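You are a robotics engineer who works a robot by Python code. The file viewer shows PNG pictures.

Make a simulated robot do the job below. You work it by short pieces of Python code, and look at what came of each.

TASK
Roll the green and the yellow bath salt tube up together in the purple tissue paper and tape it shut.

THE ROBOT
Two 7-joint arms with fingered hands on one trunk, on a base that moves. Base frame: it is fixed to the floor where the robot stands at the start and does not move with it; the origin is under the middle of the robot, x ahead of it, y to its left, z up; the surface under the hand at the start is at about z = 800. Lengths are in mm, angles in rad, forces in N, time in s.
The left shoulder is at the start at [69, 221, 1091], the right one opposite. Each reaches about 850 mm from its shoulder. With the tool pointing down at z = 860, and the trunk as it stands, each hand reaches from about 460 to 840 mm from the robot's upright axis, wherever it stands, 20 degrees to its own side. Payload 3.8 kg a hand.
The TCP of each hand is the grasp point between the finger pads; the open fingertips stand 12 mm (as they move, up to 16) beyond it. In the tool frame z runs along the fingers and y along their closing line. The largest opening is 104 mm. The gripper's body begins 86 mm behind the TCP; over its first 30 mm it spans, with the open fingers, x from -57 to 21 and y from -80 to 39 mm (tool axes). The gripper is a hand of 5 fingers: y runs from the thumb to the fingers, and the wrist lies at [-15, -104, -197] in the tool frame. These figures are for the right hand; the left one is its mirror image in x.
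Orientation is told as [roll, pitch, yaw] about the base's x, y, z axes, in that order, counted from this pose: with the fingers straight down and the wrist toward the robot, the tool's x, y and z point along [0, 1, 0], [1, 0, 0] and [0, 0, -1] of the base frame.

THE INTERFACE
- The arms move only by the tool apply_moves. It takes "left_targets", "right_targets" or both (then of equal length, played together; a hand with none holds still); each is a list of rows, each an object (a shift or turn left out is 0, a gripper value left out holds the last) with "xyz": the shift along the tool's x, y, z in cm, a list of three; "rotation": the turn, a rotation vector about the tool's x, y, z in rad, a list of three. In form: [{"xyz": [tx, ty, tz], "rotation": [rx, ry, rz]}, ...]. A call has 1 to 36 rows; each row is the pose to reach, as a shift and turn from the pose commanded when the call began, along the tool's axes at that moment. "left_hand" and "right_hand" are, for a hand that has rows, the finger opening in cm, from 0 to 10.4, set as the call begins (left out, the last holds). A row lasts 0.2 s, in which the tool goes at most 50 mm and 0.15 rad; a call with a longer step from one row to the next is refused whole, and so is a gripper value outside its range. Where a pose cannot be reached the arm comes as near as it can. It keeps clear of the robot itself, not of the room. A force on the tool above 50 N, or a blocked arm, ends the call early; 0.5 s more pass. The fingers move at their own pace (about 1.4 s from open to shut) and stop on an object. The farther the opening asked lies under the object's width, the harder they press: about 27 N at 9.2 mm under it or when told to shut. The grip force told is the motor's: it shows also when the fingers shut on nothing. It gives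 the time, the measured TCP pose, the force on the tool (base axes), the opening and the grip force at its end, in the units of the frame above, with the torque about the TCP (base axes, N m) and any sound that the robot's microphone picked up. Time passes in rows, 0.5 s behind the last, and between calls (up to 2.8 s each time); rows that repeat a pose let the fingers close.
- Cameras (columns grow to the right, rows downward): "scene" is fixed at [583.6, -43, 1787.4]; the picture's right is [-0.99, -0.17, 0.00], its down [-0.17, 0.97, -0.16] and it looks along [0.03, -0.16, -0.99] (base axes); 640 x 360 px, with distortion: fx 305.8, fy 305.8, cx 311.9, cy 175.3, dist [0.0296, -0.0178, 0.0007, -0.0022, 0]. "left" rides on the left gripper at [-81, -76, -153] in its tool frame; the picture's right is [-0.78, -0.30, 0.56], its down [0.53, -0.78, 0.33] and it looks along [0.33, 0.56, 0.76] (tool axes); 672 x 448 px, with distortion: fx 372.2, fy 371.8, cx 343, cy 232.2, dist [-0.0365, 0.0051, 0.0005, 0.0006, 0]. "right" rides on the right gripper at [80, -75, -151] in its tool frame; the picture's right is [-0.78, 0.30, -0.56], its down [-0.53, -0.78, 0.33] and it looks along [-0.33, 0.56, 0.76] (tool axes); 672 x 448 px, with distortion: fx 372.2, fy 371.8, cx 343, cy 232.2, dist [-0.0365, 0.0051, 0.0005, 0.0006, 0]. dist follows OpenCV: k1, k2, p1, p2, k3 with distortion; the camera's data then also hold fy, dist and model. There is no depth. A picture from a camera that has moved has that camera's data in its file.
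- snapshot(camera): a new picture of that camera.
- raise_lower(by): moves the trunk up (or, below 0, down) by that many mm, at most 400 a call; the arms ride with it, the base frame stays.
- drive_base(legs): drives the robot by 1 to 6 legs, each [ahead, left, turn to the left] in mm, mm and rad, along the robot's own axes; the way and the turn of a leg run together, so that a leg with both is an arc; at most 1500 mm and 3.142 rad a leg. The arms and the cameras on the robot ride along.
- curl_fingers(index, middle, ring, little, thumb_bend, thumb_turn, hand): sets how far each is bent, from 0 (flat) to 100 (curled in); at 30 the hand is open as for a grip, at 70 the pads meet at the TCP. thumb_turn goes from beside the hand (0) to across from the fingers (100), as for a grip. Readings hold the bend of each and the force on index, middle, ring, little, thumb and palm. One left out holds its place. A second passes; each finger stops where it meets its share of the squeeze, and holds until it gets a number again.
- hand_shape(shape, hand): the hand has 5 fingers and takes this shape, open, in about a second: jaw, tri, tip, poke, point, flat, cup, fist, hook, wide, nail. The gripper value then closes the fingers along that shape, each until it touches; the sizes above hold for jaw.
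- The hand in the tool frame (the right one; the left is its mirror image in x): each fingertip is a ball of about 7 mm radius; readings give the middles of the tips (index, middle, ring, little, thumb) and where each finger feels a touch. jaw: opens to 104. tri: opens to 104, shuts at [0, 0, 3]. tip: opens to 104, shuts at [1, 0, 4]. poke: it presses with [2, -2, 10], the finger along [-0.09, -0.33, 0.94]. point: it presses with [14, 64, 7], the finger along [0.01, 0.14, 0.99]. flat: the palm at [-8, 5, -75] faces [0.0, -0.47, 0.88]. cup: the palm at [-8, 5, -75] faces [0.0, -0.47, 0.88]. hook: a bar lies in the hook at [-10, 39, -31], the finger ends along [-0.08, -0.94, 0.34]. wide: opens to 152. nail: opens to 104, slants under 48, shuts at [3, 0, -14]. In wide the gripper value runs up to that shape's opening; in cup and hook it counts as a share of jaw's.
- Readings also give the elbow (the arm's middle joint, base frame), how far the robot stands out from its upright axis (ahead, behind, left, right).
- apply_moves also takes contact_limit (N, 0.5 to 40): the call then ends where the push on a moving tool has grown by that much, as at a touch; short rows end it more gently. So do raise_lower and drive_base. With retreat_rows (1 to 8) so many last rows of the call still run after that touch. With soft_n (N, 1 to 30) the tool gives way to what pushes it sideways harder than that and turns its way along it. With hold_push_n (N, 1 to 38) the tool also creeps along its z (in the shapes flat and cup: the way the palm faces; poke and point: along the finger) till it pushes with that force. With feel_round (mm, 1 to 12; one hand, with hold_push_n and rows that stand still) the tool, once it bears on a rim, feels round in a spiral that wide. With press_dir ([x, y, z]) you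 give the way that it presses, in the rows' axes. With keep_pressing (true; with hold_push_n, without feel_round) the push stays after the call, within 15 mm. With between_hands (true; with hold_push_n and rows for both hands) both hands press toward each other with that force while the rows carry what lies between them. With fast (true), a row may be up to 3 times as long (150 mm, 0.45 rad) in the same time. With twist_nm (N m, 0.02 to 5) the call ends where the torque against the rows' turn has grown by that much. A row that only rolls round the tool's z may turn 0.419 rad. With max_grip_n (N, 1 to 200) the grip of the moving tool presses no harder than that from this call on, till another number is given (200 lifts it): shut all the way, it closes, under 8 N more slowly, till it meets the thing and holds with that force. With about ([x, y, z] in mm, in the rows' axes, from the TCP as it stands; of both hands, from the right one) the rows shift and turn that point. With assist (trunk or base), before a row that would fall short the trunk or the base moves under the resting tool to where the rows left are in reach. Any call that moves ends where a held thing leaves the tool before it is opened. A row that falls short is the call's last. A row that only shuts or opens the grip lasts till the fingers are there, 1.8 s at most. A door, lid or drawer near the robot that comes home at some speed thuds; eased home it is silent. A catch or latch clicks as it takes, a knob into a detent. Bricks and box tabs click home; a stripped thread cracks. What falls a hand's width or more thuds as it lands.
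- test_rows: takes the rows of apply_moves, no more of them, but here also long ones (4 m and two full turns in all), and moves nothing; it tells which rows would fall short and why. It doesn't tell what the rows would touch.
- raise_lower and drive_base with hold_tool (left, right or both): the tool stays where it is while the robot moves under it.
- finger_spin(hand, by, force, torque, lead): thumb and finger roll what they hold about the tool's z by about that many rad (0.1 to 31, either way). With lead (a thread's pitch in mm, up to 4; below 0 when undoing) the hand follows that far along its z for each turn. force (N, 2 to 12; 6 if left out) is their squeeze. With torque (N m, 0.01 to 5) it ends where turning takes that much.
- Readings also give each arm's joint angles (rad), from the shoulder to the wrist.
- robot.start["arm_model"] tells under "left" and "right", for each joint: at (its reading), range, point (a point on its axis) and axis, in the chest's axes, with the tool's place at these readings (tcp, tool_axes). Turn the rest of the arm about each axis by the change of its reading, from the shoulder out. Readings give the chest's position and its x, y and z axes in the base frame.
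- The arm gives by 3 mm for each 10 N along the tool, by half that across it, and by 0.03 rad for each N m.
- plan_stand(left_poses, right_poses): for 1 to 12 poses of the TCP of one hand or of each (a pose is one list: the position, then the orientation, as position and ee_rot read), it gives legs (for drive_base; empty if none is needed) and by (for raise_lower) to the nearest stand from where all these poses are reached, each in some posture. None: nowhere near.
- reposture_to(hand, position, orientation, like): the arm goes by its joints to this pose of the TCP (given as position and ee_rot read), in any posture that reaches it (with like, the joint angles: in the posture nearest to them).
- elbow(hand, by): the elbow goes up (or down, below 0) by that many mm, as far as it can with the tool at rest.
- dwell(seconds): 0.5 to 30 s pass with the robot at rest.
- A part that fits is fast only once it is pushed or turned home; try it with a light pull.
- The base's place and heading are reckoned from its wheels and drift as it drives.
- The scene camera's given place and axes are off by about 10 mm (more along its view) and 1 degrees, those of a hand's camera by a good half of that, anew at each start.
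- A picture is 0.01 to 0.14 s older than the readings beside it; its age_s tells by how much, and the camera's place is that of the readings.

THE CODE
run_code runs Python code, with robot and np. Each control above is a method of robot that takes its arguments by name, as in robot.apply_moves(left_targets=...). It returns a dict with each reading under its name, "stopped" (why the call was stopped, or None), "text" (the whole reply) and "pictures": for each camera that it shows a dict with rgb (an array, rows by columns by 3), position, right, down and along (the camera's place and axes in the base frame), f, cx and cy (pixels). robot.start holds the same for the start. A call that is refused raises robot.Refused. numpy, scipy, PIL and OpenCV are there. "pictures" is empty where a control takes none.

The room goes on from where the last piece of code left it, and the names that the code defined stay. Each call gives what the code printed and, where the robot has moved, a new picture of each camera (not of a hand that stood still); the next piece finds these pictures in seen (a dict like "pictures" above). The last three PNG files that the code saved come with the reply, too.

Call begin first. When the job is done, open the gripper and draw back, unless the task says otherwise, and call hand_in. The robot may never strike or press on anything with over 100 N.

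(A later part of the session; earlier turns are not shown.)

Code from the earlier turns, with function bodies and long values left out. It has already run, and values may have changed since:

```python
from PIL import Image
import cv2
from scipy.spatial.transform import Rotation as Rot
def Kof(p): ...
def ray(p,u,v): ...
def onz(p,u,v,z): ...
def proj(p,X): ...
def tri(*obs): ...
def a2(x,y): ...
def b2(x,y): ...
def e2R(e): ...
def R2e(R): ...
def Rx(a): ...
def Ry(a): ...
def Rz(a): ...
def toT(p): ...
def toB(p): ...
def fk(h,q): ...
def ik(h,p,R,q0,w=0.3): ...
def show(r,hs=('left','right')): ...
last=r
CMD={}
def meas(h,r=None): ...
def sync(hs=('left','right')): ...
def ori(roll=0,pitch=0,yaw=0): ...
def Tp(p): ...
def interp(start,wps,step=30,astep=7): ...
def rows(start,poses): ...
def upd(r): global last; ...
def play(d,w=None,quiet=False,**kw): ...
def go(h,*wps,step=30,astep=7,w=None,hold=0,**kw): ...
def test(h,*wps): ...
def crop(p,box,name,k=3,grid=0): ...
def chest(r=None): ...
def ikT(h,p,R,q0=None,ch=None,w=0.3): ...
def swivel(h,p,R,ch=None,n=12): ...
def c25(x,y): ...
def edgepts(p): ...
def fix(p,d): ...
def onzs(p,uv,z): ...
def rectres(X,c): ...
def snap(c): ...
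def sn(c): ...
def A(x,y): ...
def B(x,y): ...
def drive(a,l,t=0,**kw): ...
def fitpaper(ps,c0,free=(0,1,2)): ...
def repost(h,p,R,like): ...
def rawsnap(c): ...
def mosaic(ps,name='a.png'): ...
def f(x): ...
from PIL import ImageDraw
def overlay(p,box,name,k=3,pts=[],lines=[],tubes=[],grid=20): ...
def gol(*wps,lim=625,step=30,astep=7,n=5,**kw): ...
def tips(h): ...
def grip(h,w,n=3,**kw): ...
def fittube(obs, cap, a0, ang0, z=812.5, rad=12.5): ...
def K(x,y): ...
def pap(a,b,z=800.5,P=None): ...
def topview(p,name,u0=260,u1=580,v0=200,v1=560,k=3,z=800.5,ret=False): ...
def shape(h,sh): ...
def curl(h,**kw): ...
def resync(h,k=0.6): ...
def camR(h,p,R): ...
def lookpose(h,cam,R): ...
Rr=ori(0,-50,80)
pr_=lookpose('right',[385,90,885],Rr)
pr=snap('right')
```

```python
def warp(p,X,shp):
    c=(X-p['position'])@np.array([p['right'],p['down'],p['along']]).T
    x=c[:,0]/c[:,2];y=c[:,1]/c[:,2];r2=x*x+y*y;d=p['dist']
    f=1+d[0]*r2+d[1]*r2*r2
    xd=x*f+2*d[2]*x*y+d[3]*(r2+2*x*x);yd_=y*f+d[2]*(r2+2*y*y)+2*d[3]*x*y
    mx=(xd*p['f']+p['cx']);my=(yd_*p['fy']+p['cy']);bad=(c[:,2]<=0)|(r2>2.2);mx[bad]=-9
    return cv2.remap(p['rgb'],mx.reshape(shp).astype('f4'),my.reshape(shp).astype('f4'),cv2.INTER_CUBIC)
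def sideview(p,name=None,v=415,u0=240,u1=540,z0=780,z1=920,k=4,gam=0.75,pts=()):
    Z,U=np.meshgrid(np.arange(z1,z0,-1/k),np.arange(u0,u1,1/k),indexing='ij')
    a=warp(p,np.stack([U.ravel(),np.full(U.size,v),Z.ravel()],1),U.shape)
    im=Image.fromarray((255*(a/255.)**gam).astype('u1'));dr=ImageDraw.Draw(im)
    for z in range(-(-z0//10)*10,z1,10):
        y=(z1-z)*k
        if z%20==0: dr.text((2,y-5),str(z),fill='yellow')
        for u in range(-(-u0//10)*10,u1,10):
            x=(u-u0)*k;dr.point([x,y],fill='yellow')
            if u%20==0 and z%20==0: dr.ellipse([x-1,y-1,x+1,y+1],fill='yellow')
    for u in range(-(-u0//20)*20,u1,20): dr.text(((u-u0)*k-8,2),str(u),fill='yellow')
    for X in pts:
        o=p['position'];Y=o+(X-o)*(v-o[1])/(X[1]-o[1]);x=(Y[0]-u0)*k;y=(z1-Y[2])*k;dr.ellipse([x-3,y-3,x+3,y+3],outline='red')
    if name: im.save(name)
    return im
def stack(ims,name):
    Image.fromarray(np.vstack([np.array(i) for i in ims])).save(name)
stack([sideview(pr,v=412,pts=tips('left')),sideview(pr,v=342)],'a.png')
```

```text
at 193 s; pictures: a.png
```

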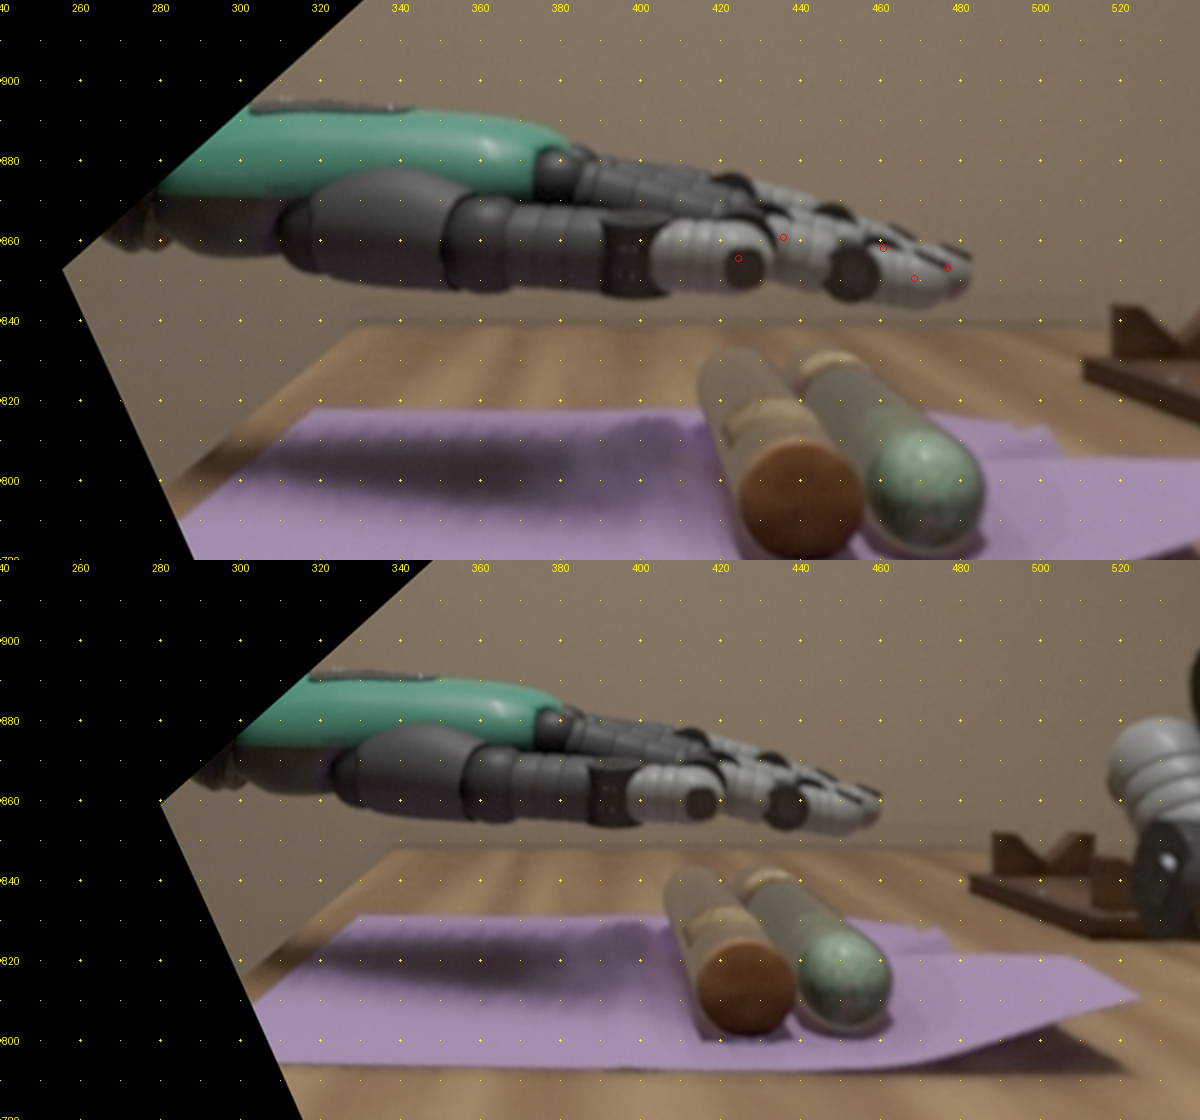

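```python
go('left',([390,405,815],None),step=10)
ims=[]
curl('left',index=0,middle=0,ring=0,little=0,thumb_bend=0,thumb_turn=0);print(tips('left'))
ims.append(sideview(snap('right'),v=400,pts=tips('left'),z0=810,z1=930))
curl('left',thumb_bend=70,thumb_turn=0);print(tips('left'))
ims.append(sideview(snap('right'),v=400,pts=tips('left'),z0=810,z1=930))
curl('left',thumb_bend=0,thumb_turn=0)
stack(ims,'a.png')
```

```text
t 193.8 stopped: None | base [132.2, 297.5, -1.049] chest [149.0, 274.5, 1098.5]
  left T [391.7 404.2 814.8] rpy [ -0.2 -26.9  -2.6] F [ 0.1 -0.5  0.7] w 0.0 gf 0.0 ff [0.1, 0.0, 0.1, 0.0, 0.1, 0.1] elb [-64.7 544.7 804.2] q [0.274, 0.22, -0.286, 2.096, -0.131, -1.031, 0.384]
left [0.0, 0.0, 0.0, 0.0, 32.0, 0.0] [[-11.8, 96.3, -24.1], [10.0, 105.2, -19.2], [32.6, 96.5, -24.2], [54.8, 78.3, -38.5], [-58.7, 47.9, -48.3]] [0.0, 0.1, 0.0, 0.0, 0.0, 0.1] None
[[466.1 389.  879.7]
 [477.3 410.3 879.3]
 [468.3 433.4 879.8]
 [446.7 456.6 884.2]
 [409.9 344.7 879.5]]
left [0.0, 0.0, 0.0, 0.0, 34.0, 8.0] [[-12.0, 99.0, -27.3], [11.4, 109.3, -22.6], [32.6, 96.5, -24.2], [56.6, 78.0, -39.2], [-64.8, 43.0, -47.8]] [0.0, 0.0, 0.0, 0.1, 0.0, 0.0] None
[[467.1 388.8 883.8]
 [479.5 411.6 884.2]
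 [468.3 433.4 879.8]
 [446.2 458.4 884.7]
 [405.5 338.8 876.9]]
left [0.0, 0.0, 0.0, 0.0, 33.0, 4.0] [[-12.0, 99.0, -27.3], [11.1, 107.0, -20.3], [32.6, 96.5, -24.2], [56.6, 78.0, -39.2], [-85.8, 23.1, -53.2]] [0.1, 0.0, 0.1, 0.0, 0.1, 0.0] None
at 198 s; pictures: scene, left, a.png
```

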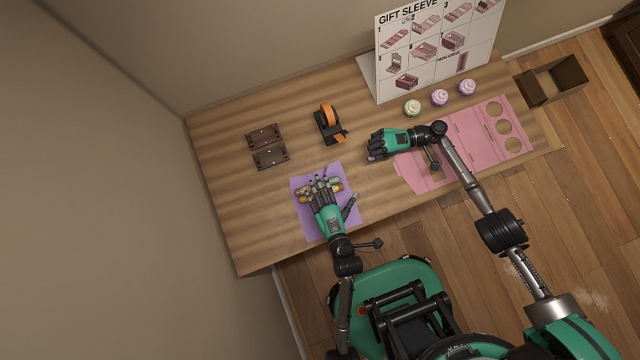

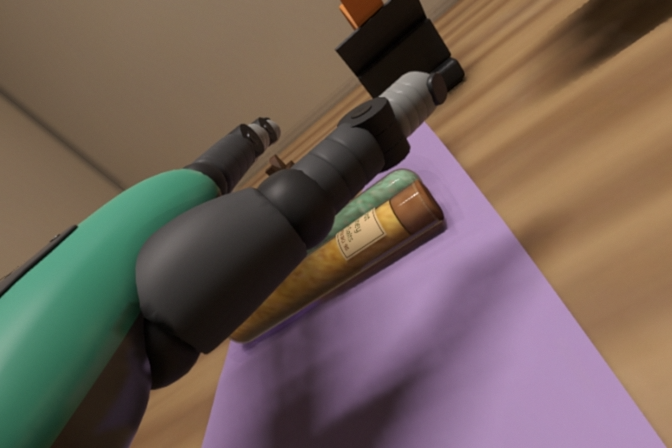

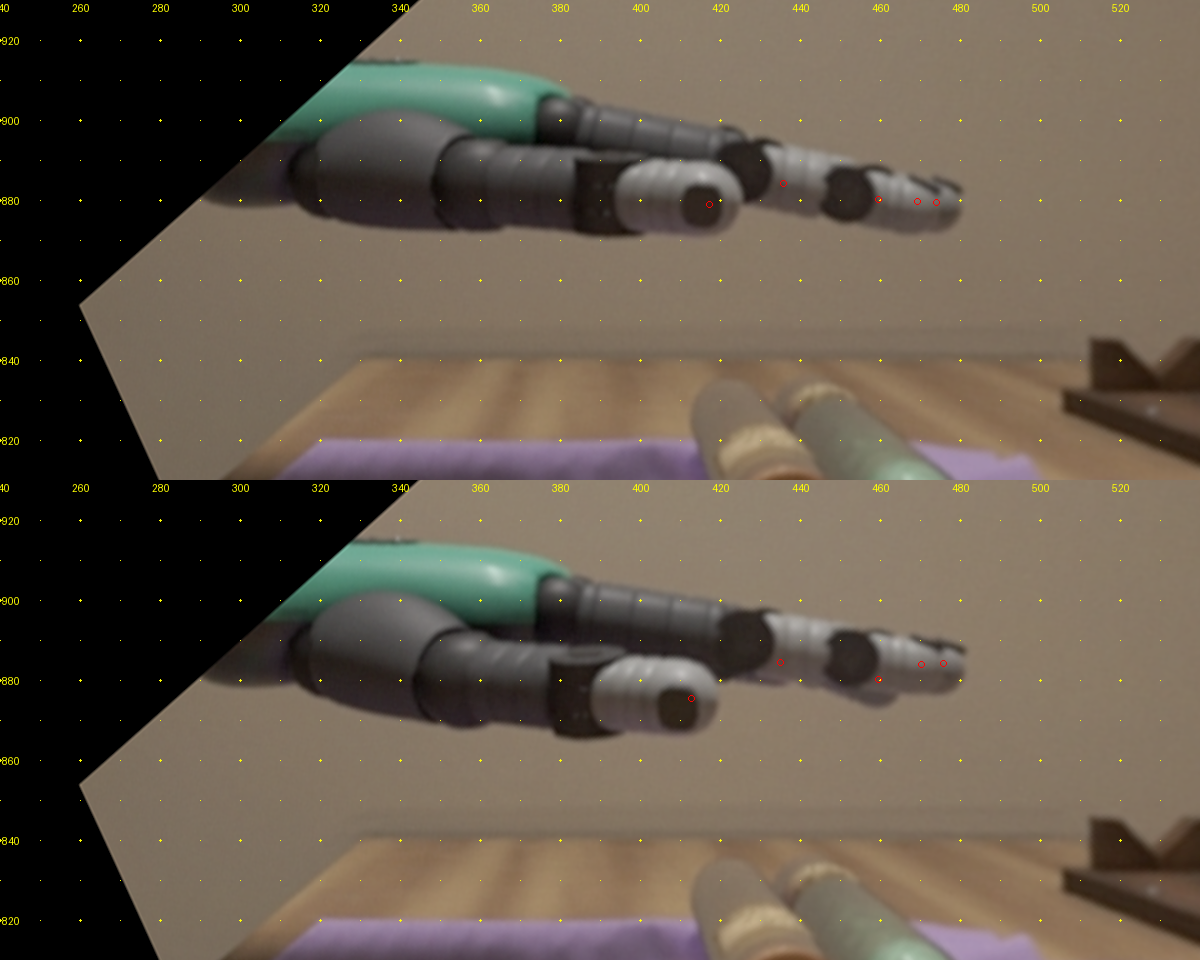

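```python
upd(robot.dwell(seconds=1.5));print(last['left_fingertips'],last['left_bend'])
sync(['left'])
def tipgo(h,i,X,R):
    return (np.array(X,float)-R@np.array(last[h+'_fingertips'][i]),R)
Rf=ori(0,-33,-2.3)
go('left',tipgo('left',1,[505,416,860],Rf));resync('left')
go('left',tipgo('left',1,[505,416,825],Rf),step=3,contact_limit=2)
print(tips('left'),last.get('left_touch'))
ims=[sideview(snap('right'),v=400,pts=tips('left'),z0=780,z1=900)]
stack(ims,'a.png')
```

```text
[[-12.2, 94.9, -23.5], [11.4, 109.4, -23.9], [32.6, 96.5, -24.2], [56.6, 78.0, -39.2], [-103.0, -3.5, -68.8]] [1.0, 0.0, 0.0, 0.0, 33.0, 0.0]
t 200.1 stopped: None | base [132.2, 297.5, -1.049] chest [149.2, 274.4, 1098.4]
  left T [425.1 407.2 780.6] rpy [ -0.1 -33.   -2.2] F [-0.7  0.3  0.4] w 144.7 gf 0.1 ff [0.1, 0.0, 0.0, 0.0, 0.0, 0.0] elb [-64.7 544.7 804.2] q [0.274, 0.222, -0.298, 1.918, -0.23, -0.766, 0.48]
TXT ["stopped in row 10 (left hand): the force on the tool changed by as much as was asked; the commanded pose now lies on the row's line, as far along as the tool got"]
t 202.7 stopped: stopped in row 10 (left hand): the force on the tool changed by as much as was asked; the commanded pose now lies on the row's line, as far along as the tool got | base [132.2, 297.5, -1.049] chest [149.0, 274.5, 1098.4]
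  left T [424.9 408.3 755. ] rpy [ -0.4 -32.8  -2.1] F [-1.2  0.6  0.3] w 160.4 gf 0.1 ff [0.0, 0.0, 0.1, 0.0, 0.0, 0.0] elb [-74.7 540.9 801.2] q [0.25, 0.208, -0.293, 1.868, -0.26, -0.7, 0.497]
[[490.8 393.6 824.5]
 [504.7 416.8 831.9]
 [494.2 438.6 827.4]
 [472.  461.4 831.9]
 [341.8 303.8 807. ]] [None, None, None, None, [0.5, -12.3, 1.9]]
at 203 s; pictures: scene, left, a.png
```

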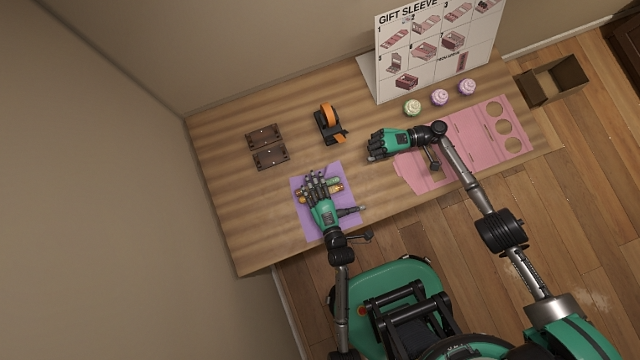

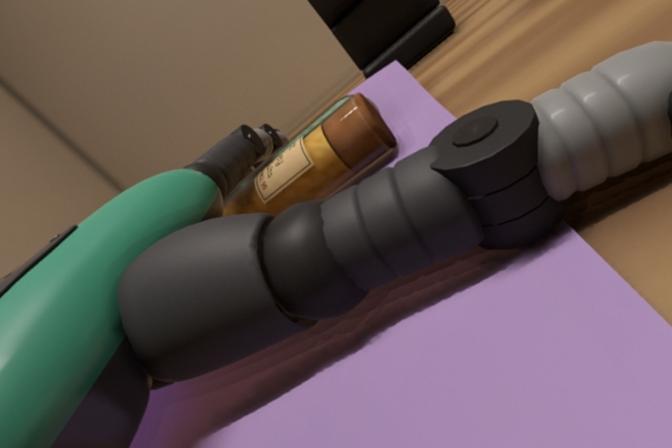

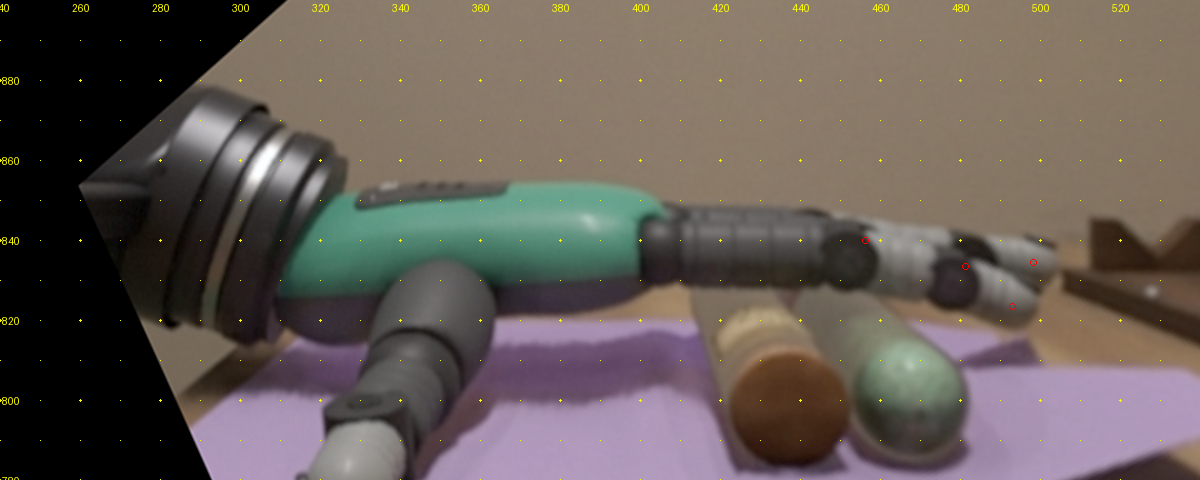

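```python
p,R=CMD['left']
go('left',(p+[0,0,35],None),step=10)
shape('left','flat');upd(robot.dwell(seconds=1.5));print(last['left_fingertips'],last['left_bend'])
curl('left',thumb_turn=0);
for i in range(3):
    upd(robot.dwell(seconds=2));print(last['left_fingertips'],last['left_bend'])
print(tips('left'))
stack([sideview(snap('right'),v=400,pts=tips('left'),z0=780,z1=900)],'a.png')
```

```text
t 204.1 stopped: None | base [132.2, 297.5, -1.049] chest [149.0, 274.4, 1098.4]
  left T [423.3 408.3 789.5] rpy [ -0.1 -32.9  -2.3] F [-0.9 -0.1 -0.4] w 161.0 gf 0.1 ff [0.0, 0.0, 0.0, 0.0, 0.1, 0.1] elb [-67.3 543.9 809.9] q [0.281, 0.22, -0.293, 1.943, -0.216, -0.794, 0.464]
left flat [0.0, 1.0, 0.0, 0.0, 71.0, 7.0] [[-12.8, 96.3, -25.1], [10.2, 105.8, -20.4], [32.6, 96.5, -24.2], [55.1, 74.8, -35.7], [-42.3, 55.9, -47.5]]
[[-12.8, 96.3, -25.1], [10.2, 105.8, -20.4], [32.6, 96.5, -24.2], [55.1, 74.8, -35.7], [-40.1, 56.5, -47.1]] [0.0, 1.0, 0.0, 0.0, 70.0, 0.0]
left [0.0, 1.0, 0.0, 0.0, 70.0, 0.0] [[-12.8, 96.3, -25.1], [10.2, 105.8, -20.4], [32.6, 96.5, -24.2], [55.1, 74.8, -35.7], [-40.1, 56.5, -47.1]] [0.1, 0.1, 0.0, 0.1, 0.1, 0.1] None
[[-12.8, 96.3, -25.1], [10.2, 105.8, -20.4], [32.6, 96.5, -24.2], [55.1, 74.8, -35.7], [-40.1, 56.5, -47.1]] [0.0, 1.0, 0.0, 0.0, 70.0, 0.0]
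[[-12.8, 96.3, -25.1], [10.2, 105.8, -20.4], [32.6, 96.5, -24.2], [55.1, 74.8, -35.7], [-40.1, 56.5, -47.1]] [0.0, 1.0, 0.0, 0.0, 70.0, 0.0]
[[-12.8, 96.3, -25.1], [10.2, 105.8, -20.4], [32.6, 96.5, -24.2], [55.1, 74.8, -35.7], [-40.1, 56.5, -47.1]] [0.0, 1.0, 0.0, 0.0, 70.0, 0.0]
[[490.2 392.8 863.3]
 [501.6 415.3 864.5]
 [492.7 438.1 862.7]
 [469.1 461.6 860.5]
 [443.7 367.4 860.2]]
at 213 s; pictures: scene, left, a.png
```

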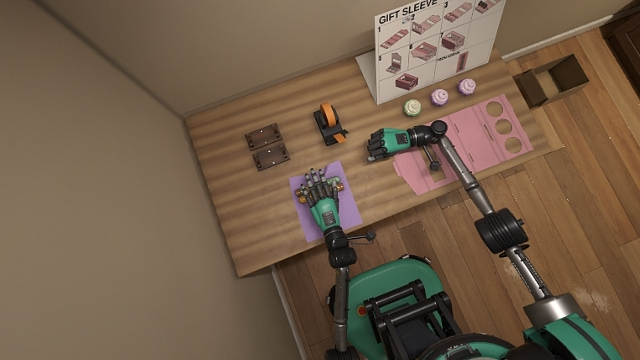

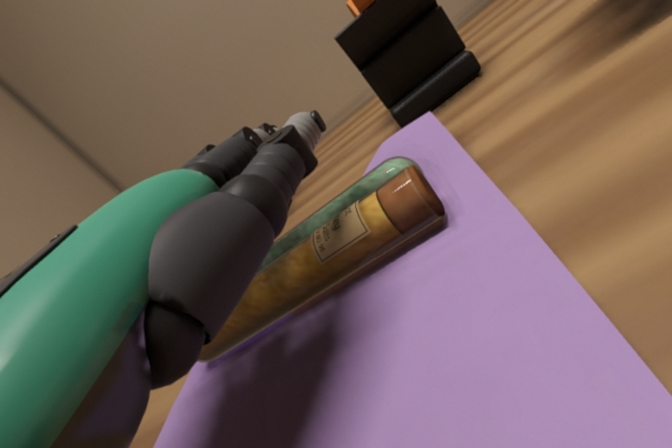

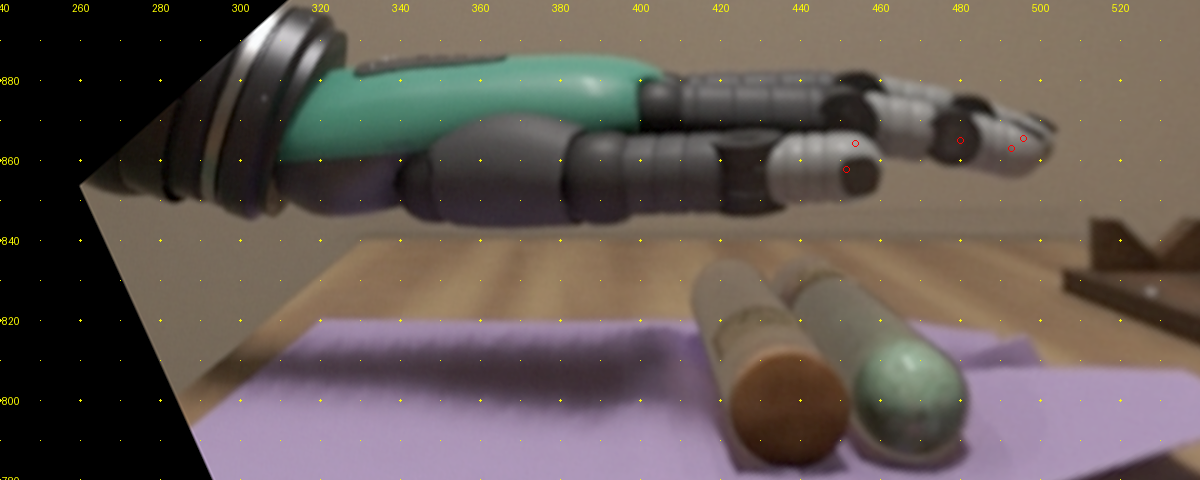

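```python
curl('left',thumb_bend=45,thumb_turn=0)
for i in range(3):
    upd(robot.dwell(seconds=1.5));print(last['left_fingertips'],last['left_bend'])
print(tips('left'))
stack([sideview(snap('right'),v=400,pts=tips('left'),z0=780,z1=900)],'a.png')
```

```text
left [0.0, 1.0, 0.0, 0.0, 73.0, 0.0] [[-12.8, 96.3, -25.1], [10.2, 105.8, -20.4], [32.6, 96.5, -24.2], [55.1, 74.8, -35.7], [-41.4, 55.8, -47.7]] [0.0, 0.0, 0.0, 0.0, 0.0, 0.1] None
[[-12.8, 96.3, -25.1], [10.2, 105.8, -20.4], [32.6, 96.5, -24.2], [55.1, 74.8, -35.7], [-54.5, 48.9, -49.4]] [0.0, 1.0, 0.0, 0.0, 73.0, 0.0]
[[-12.8, 96.3, -25.1], [10.2, 105.8, -20.4], [32.6, 96.5, -24.2], [55.1, 74.8, -35.7], [-63.0, 41.9, -49.3]] [0.0, 1.0, 0.0, 0.0, 81.0, 26.0]
[[-12.8, 96.3, -25.1], [10.2, 105.8, -20.4], [32.6, 96.5, -24.2], [55.1, 74.8, -35.7], [-62.6, 38.3, -45.1]] [0.0, 1.0, 0.0, 0.0, 85.0, 26.0]
[[490.2 392.8 863.3]
 [501.6 415.3 864.5]
 [492.7 438.1 862.7]
 [469.1 461.6 860.5]
 [428.6 345.4 848.6]]
at 219 s; pictures: scene, left, a.png
```

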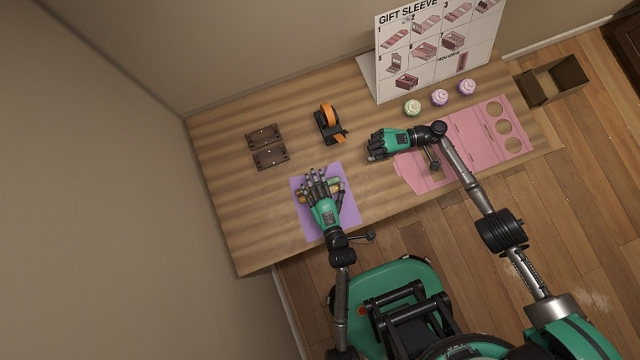

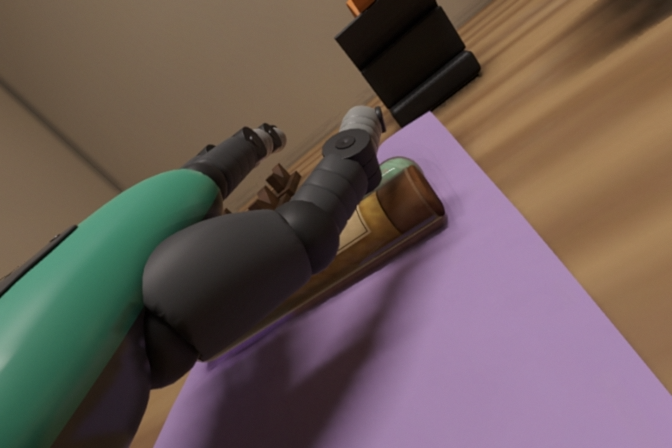

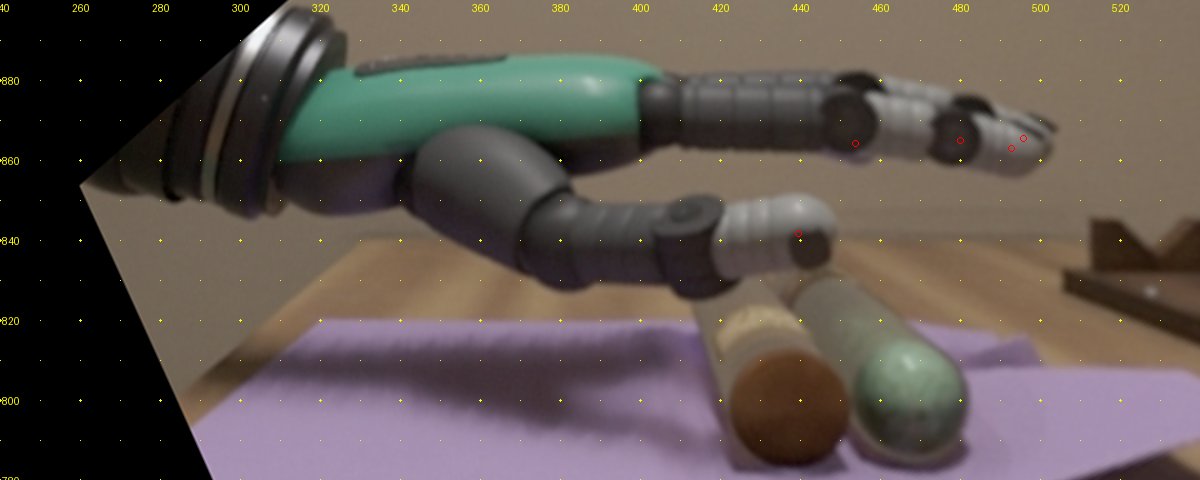

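```python
go('left',([400,415,850],ori(0,-20,-2.3)),([443,410,880],ori(0,0,-2.3)))
shape('left','jaw');grip('left',66,n=4);resync('left')
go('left',([441,410,816.5],ori(0,0,-2.3)),step=8,contact_limit=3)
go('left',([394,410,816.5],None),step=4)
stack([sideview(snap('right'),v=342,z0=780,z1=900)],'a.png')
```

```text
t 220.5 stopped: None | base [132.2, 297.5, -1.049] chest [149.1, 274.4, 1098.6]
  left T [439.5 408.  880.6] rpy [ 0.4 -0.2 -2. ] F [ 0.8 -0.2 -0.4] w 72.7 gf 0.1 ff [0.1, 0.0, 0.1, 0.0, 0.1, 0.0] elb [ 90.6 531.4 888.4] q [0.899, 0.195, -0.325, 1.688, 0.209, -1.662, 0.321]
left jaw [29.0, 28.0, 27.0, 26.0, 33.0, 96.0] [[-6.1, 60.0, 1.8], [10.9, 61.3, 3.5], [27.6, 64.1, -1.1], [45.2, 60.1, -22.1], [-3.3, -55.3, 3.4]]
t 223.0 stopped: None | base [132.2, 297.5, -1.049] chest [149.0, 274.5, 1098.6]
  left T [439.7 408.3 880.4] rpy [ 0.3 -0.5 -2. ] F [-0.6 -0.4  0.1] w 66.7 gf 0.2 ff [0.0, 0.0, 0.1, 0.0, 0.0, 0.0] elb [ 88.8 535.  887.4] q [0.895, 0.197, -0.325, 1.691, 0.208, -1.656, 0.321]
t 226.0 stopped: None | base [132.2, 297.5, -1.049] chest [149.0, 274.5, 1098.5]
  left T [441.6 409.9 817. ] rpy [ 0.5 -0.1 -2.4] F [ 1.3 -0.5  0.7] w 66.7 gf 0.1 ff [0.1, 0.0, 0.0, 0.0, 0.0, 0.1] elb [ 63.5 541.3 867.6] q [0.792, 0.225, -0.354, 1.651, 0.199, -1.51, 0.337]
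t 228.8 stopped: None | base [132.2, 297.5, -1.049] chest [149.0, 274.5, 1098.5]
  left T [394.7 410.2 817.8] rpy [ 0.4 -0.2 -2.4] F [ 0.  -0.1  0.9] w 66.8 gf 0.0 ff [0.0, 0.0, 0.0, 0.0, 0.0, 0.0] elb [ 36.2 555.7 847.3] q [0.663, 0.265, -0.346, 1.866, 0.188, -1.585, 0.374]
at 229 s; pictures: scene, left, a.png
```

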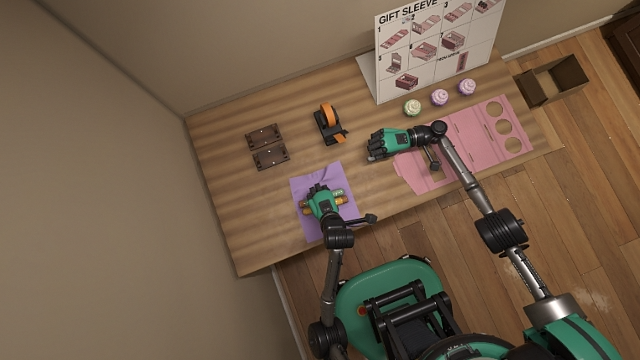

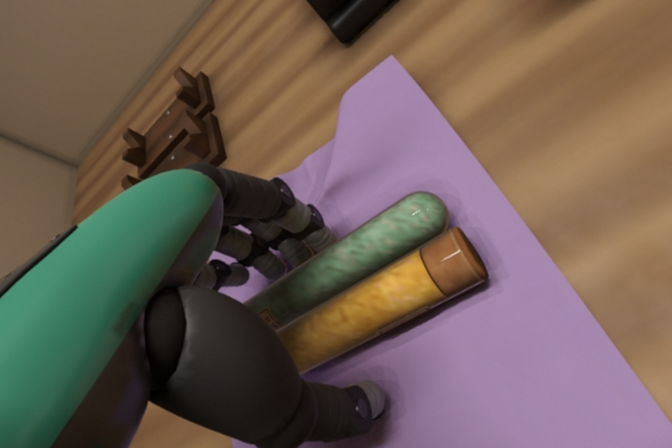

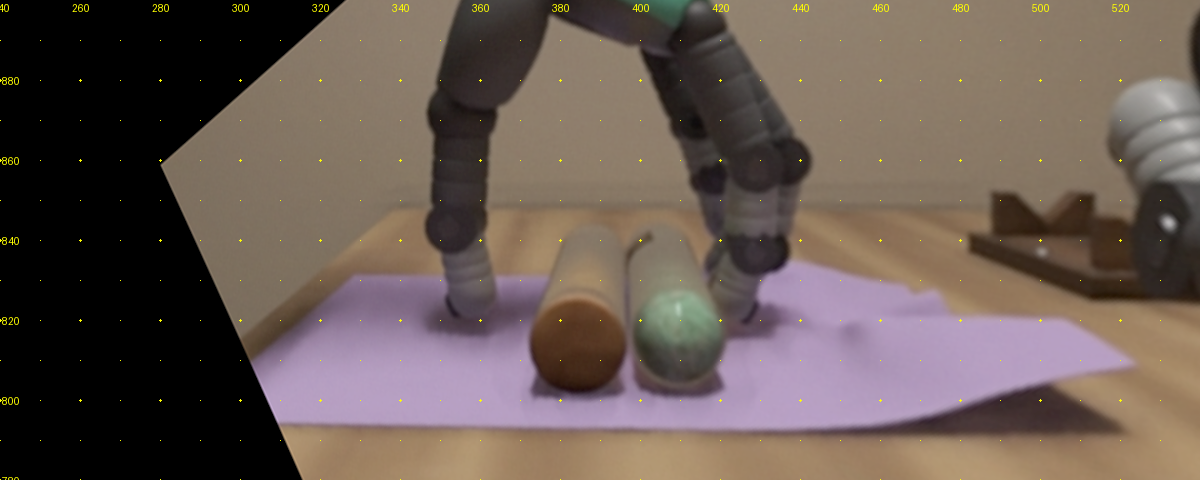

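```python
go('left',([394,410,850],None),step=10);resync('left')
Rd=ori(0,6,-2.3)
grip('left',70,n=2,quiet=True)
go('left',tipgo('left',1,[345,426,845],Rd));resync('left')
go('left',tipgo('left',1,[345,426,815],Rd),step=10)
go('left',tipgo('left',1,[345,426,803],Rd),step=2,contact_limit=2)
p,R=CMD['left']
go('left',(p,None),hold=3,hold_push_n=3)
p,R=CMD['left']
go('left',(p+Rz(-2.3)@[-44,0,0],None),step=3,hold_push_n=3)
print(tips('left'))
stack([sideview(snap('right'),v=325,z0=780,z1=900,u0=220,u1=520)],'a.png')
```

```text
t 230.6 stopped: None | base [132.2, 297.5, -1.049] chest [149.0, 274.5, 1098.5]
  left T [395.  410.7 850. ] rpy [ 0.4 -0.2 -2.4] F [ 0.4 -0.6  0. ] w 66.8 gf 0.1 ff [0.0, 0.0, 0.1, 0.0, 0.0, 0.1] elb [ 49.5 549.9 857.7] q [0.728, 0.255, -0.333, 1.887, 0.208, -1.672, 0.365]
t 232.4 stopped: None | base [132.2, 297.6, -1.049] chest [149.0, 274.7, 1098.6]
  left T [303.7 416.6 852.9] rpy [ 0.   5.8 -2.1] F [ 0.8 -0.1  0.8] w 70.1 gf 0.0 ff [0.0, 0.0, 0.0, 0.1, 0.0, 0.0] elb [ 15.2 561.6 839.3] q [0.576, 0.293, -0.295, 2.175, 0.248, -1.901, 0.412]
t 233.5 stopped: None | base [132.2, 297.5, -1.049] chest [149.0, 274.5, 1098.6]
  left T [304.  416.2 823.5] rpy [ 0.1  5.8 -2.2] F [ 0.3  0.2 -1.1] w 70.1 gf 0.1 ff [0.1, 0.0, 0.1, 0.1, 0.1, 0.0] elb [ -6.1 566.1 829.9] q [0.506, 0.307, -0.307, 2.159, 0.225, -1.815, 0.415]
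TXT ["stopped in row 6 (left hand): the force on the tool changed by as much as was asked; the commanded pose now lies on the row's line, as far along as the tool got"]
t 235.3 stopped: stopped in row 6 (left hand): the force on the tool changed by as much as was asked; the commanded pose now lies on the row's line, as far along as the tool got | base [132.2, 297.5, -1.049] chest [148.6, 274.7, 1098.6]
  left T [303.5 416.  817.9] rpy [ 0.1  5.7 -2.2] F [-0.4 -0.5  2.3] w 70.6 gf 0.0 ff [0.0, 0.0, 0.0, 0.0, 0.0, 0.0] elb [ -9.9 569.3 832.8] q [0.489, 0.311, -0.309, 2.155, 0.22, -1.791, 0.414]
t 236.3 stopped: None | base [132.2, 297.5, -1.049] chest [148.7, 274.7, 1098.6]
  left T [302.6 417.5 816.1] rpy [ 0.1  5.7 -2.2] F [-0.   0.1  2.6] w 70.7 gf 0.0 ff [0.0, 0.1, 0.1, 0.0, 0.0, 0.0] elb [ -9.9 569.3 832.8] q [0.485, 0.312, -0.309, 2.159, 0.22, -1.791, 0.415]
t 239.6 stopped: None | base [132.2, 297.5, -1.049] chest [149.0, 274.6, 1098.5]
  left T [259.8 418.1 815.3] rpy [ 0.1  5.8 -2.2] F [ 0.9 -0.1  1.2] w 70.4 gf 0.1 ff [0.1, 0.0, 0.0, 0.0, 0.0, 0.0] elb [-43.6 579.1 821.8] q [0.368, 0.344, -0.298, 2.318, 0.208, -1.831, 0.445]
[[300.5 410.9 807.4]
 [301.4 427.9 806.9]
 [302.9 443.1 810.7]
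 [306.4 459.2 824.3]
 [216.7 419.9 816.3]]
at 240 s; pictures: scene, left, a.png
```

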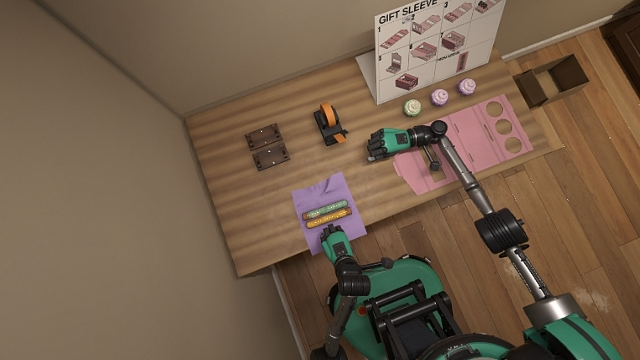

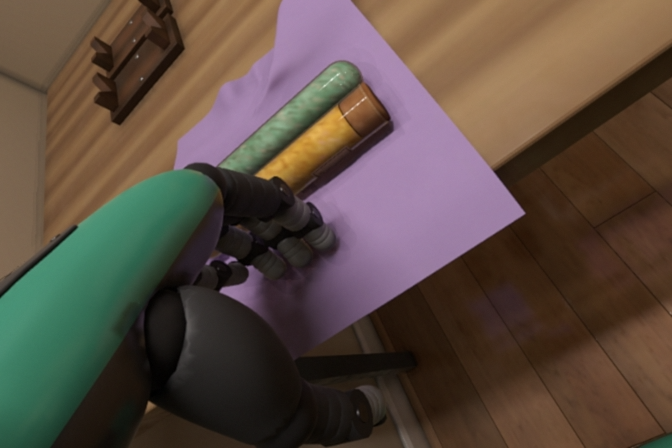

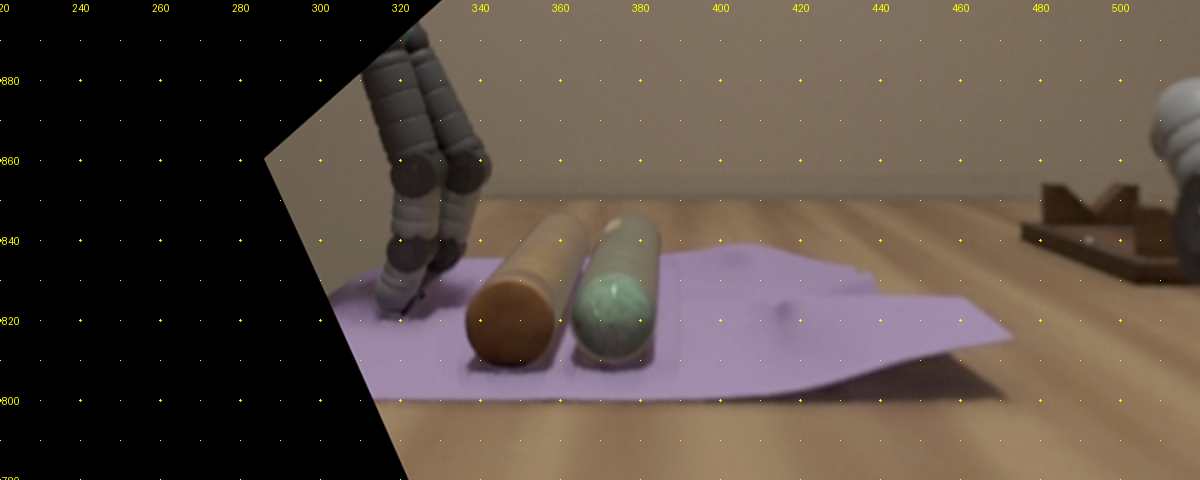

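```python
p,R=CMD['left']
go('left',(p+[0,0,40],None),step=10);resync('left')
gol(([330,500,920],ori(0,0,-20)))
pl=snap('left');topview(pl,'a.png',u0=230,u1=520,v0=280,v1=560,k=3.5)
```

```text
t 241.0 stopped: None | base [132.2, 297.5, -1.049] chest [149.0, 274.5, 1098.5]
  left T [258.7 416.4 857. ] rpy [ 0.1  5.8 -2.2] F [-0.4  0.6  1.2] w 70.8 gf 0.0 ff [0.0, 0.1, 0.1, 0.0, 0.0, 0.0] elb [-15.7 572.8 828.1] q [0.478, 0.316, -0.284, 2.34, 0.244, -1.967, 0.442]
t 242.3 stopped: None | base [132.2, 297.5, -1.049] chest [149.1, 274.4, 1098.6]
  left T [329.8 501.  919.6] rpy [ -0.2   0.5 -20.4] F [0.2 0.6 0.2] w 70.8 gf 0.0 ff [0.1, 0.0, 0.1, 0.0, 0.1, 0.0] elb [ 26.1 631.2 880.1] q [0.675, 0.527, -0.031, 2.096, 0.745, -1.805, 0.07]
at 242 s; pictures: scene, left, a.png
```

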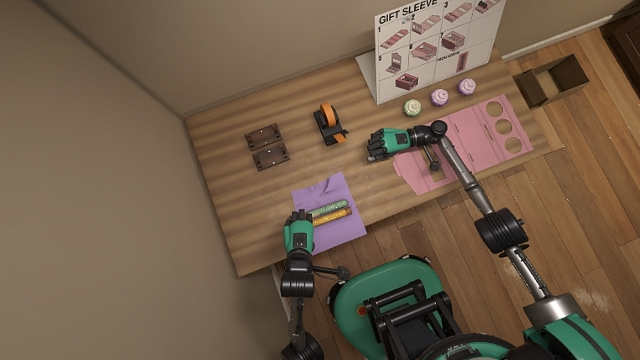

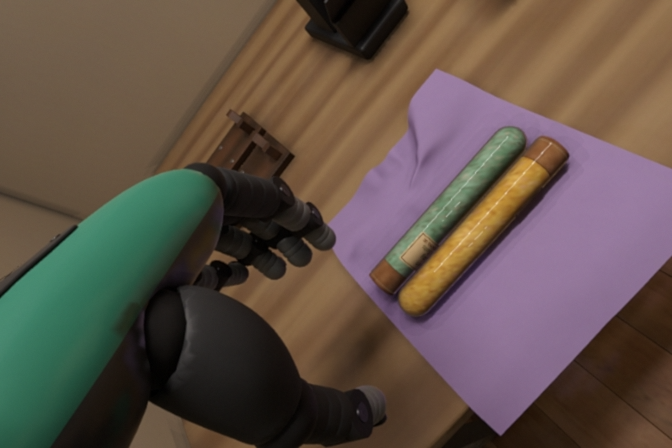

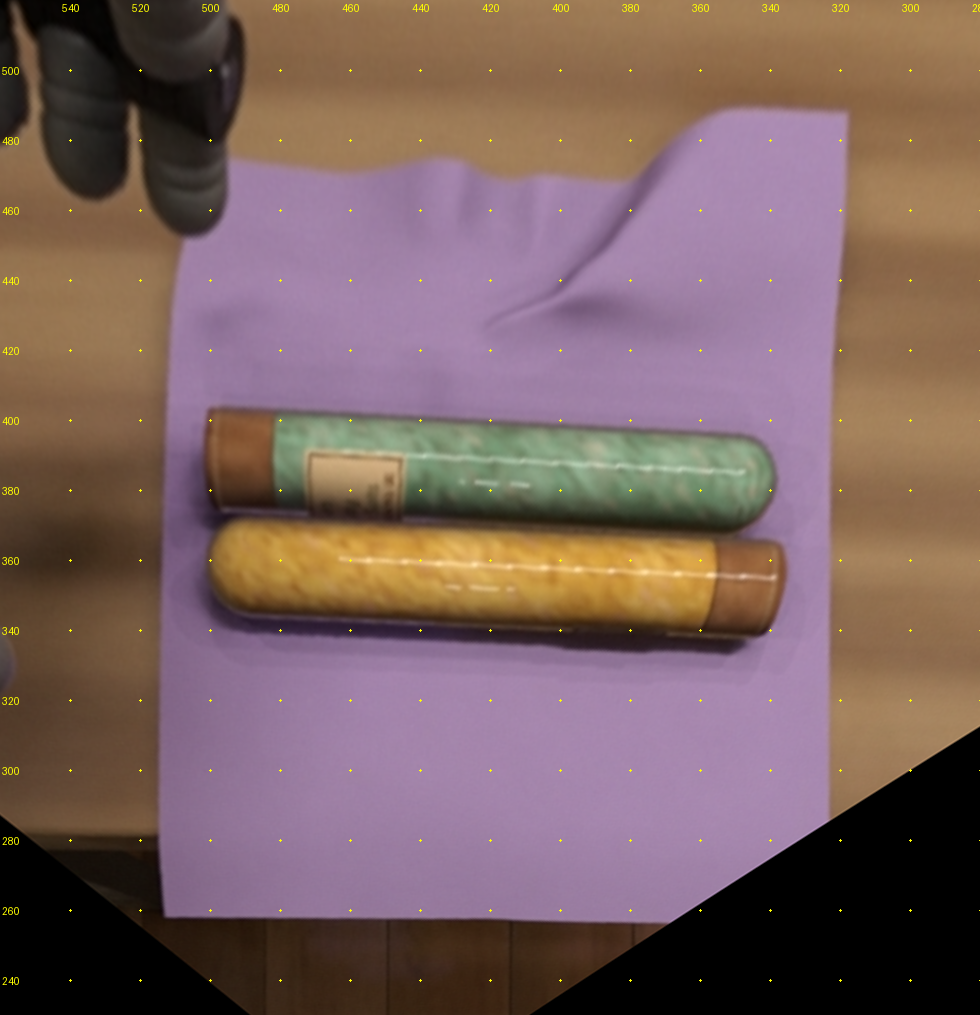

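```python
grip('left',88,n=1,quiet=True);resync('left')
gol(([400,470,900],ori(0,0,-55)),([452,418,850],ori(0,0,-90)));resync('left')
go('left',([452,418,820],None),step=6)
go('left',([452,418,808],None),step=2,contact_limit=2)
p,R=CMD['left']
go('left',(p,None),hold=4,hold_push_n=4);print(tips('left'))
a=snap('left')
p,R=CMD['left']
go('left',(p,None),hold=6,hold_push_n=4,w=103);print(tips('left'))
b=snap('left')
p,R=CMD['left']
go('left',(p+[0,0,30],None),step=5);resync('left')
go('left',([440,500,900],None))
c=snap('left');mosaic([a,b],'b.png');topview(c,'a.png',u0=230,u1=520,v0=280,v1=560,k=3.5)
```

```text
elbow tucked [ 38.9 567.6 854.2]
t 247.0 stopped: None | base [132.2, 297.5, -1.049] chest [148.9, 274.3, 1098.5]
  left T [453.  419.2 848.7] rpy [ -0.4   0.1 -90.1] F [ 0.5 -1.3 -0.4] w 88.3 gf 0.2 ff [0.0, 0.0, 0.1, 0.1, 0.1, 0.0] elb [146.5 540.7 976.2] q [1.264, 0.218, -0.295, 0.864, 1.037, -1.765, -1.314]
t 248.4 stopped: None | base [132.2, 297.5, -1.049] chest [149.1, 274.4, 1098.5]
  left T [451.4 417.5 819.6] rpy [ -0.2   0.1 -90. ] F [0.3 0.2 0.6] w 88.3 gf 0.1 ff [0.0, 0.0, 0.1, 0.0, 0.0, 0.0] elb [143.7 537.2 964.8] q [1.223, 0.215, -0.298, 0.845, 1.028, -1.717, -1.351]
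TXT ["stopped in row 6 (left hand): the force on the tool changed by as much as was asked; the commanded pose now lies on the row's line, as far along as the tool got"]
t 250.2 stopped: stopped in row 6 (left hand): the force on the tool changed by as much as was asked; the commanded pose now lies on the row's line, as far along as the tool got | base [132.2, 297.5, -1.049] chest [149.0, 274.5, 1098.5]
  left T [452.8 417.2 812.6] rpy [ -0.2   0.  -90. ] F [-0.4  0.   0.5] w 88.3 gf 0.0 ff [0.1, 0.1, 0.0, 0.0, 0.0, 0.0] elb [144.3 538.8 962. ] q [1.215, 0.213, -0.298, 0.838, 1.026, -1.705, -1.361]
t 251.5 stopped: None | base [132.2, 297.5, -1.049] chest [148.8, 274.8, 1098.6]
  left T [451.8 418.1 812.5] rpy [  0.   -0.3 -90. ] F [0.8 0.3 5.2] w 88.3 gf 0.0 ff [0.0, 0.1, 0.0, 0.0, 0.0, 0.0] elb [141.9 539.1 961.5] q [1.21, 0.215, -0.295, 0.843, 1.028, -1.702, -1.363]
[[446.1 367.4 809.4]
 [463.1 367.2 808.9]
 [478.9 367.7 813. ]
 [494.4 368.1 827.3]
 [451.9 469.6 809.1]]
t 253.9 stopped: None | base [132.2, 297.5, -1.049] chest [148.5, 274.9, 1098.6]
  left T [453.  415.9 810.8] rpy [  0.   -0.5 -90.1] F [-0.2 -1.5  4.5] w 101.3 gf 0.1 ff [0.0, 0.0, 0.0, 0.1, 0.1, 0.0] elb [144.2 539.7 961.2] q [1.211, 0.213, -0.295, 0.836, 1.03, -1.7, -1.368]
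[[446.8 357.5 808.4]
 [463.4 356.5 806.4]
 [479.3 357.3 811.7]
 [495.3 359.1 830.2]
 [453.  475.3 808.4]]
t 255.6 stopped: None | base [132.2, 297.5, -1.049] chest [149.0, 274.5, 1098.5]
  left T [451.  417.2 839.6] rpy [ -0.2   0.  -90. ] F [ 0.1 -0.6 -0.2] w 101.2 gf 0.1 ff [0.1, 0.0, 0.0, 0.0, 0.1, 0.0] elb [143.7 538.6 968.4] q [1.239, 0.218, -0.291, 0.878, 1.031, -1.751, -1.318]
t 256.8 stopped: None | base [132.2, 297.5, -1.049] chest [149.2, 274.8, 1098.6]
  left T [441.  501.7 899.6] rpy [ -0.2  -0.1 -89.9] F [0.6 0.2 1.1] w 101.2 gf 0.1 ff [0.1, 0.0, 0.0, 0.0, 0.0, 0.0] elb [146.4 581.3 990.1] q [1.311, 0.353, -0.227, 0.901, 1.087, -1.916, -1.349]
at 257 s; pictures: scene, left, b.png, a.png
```

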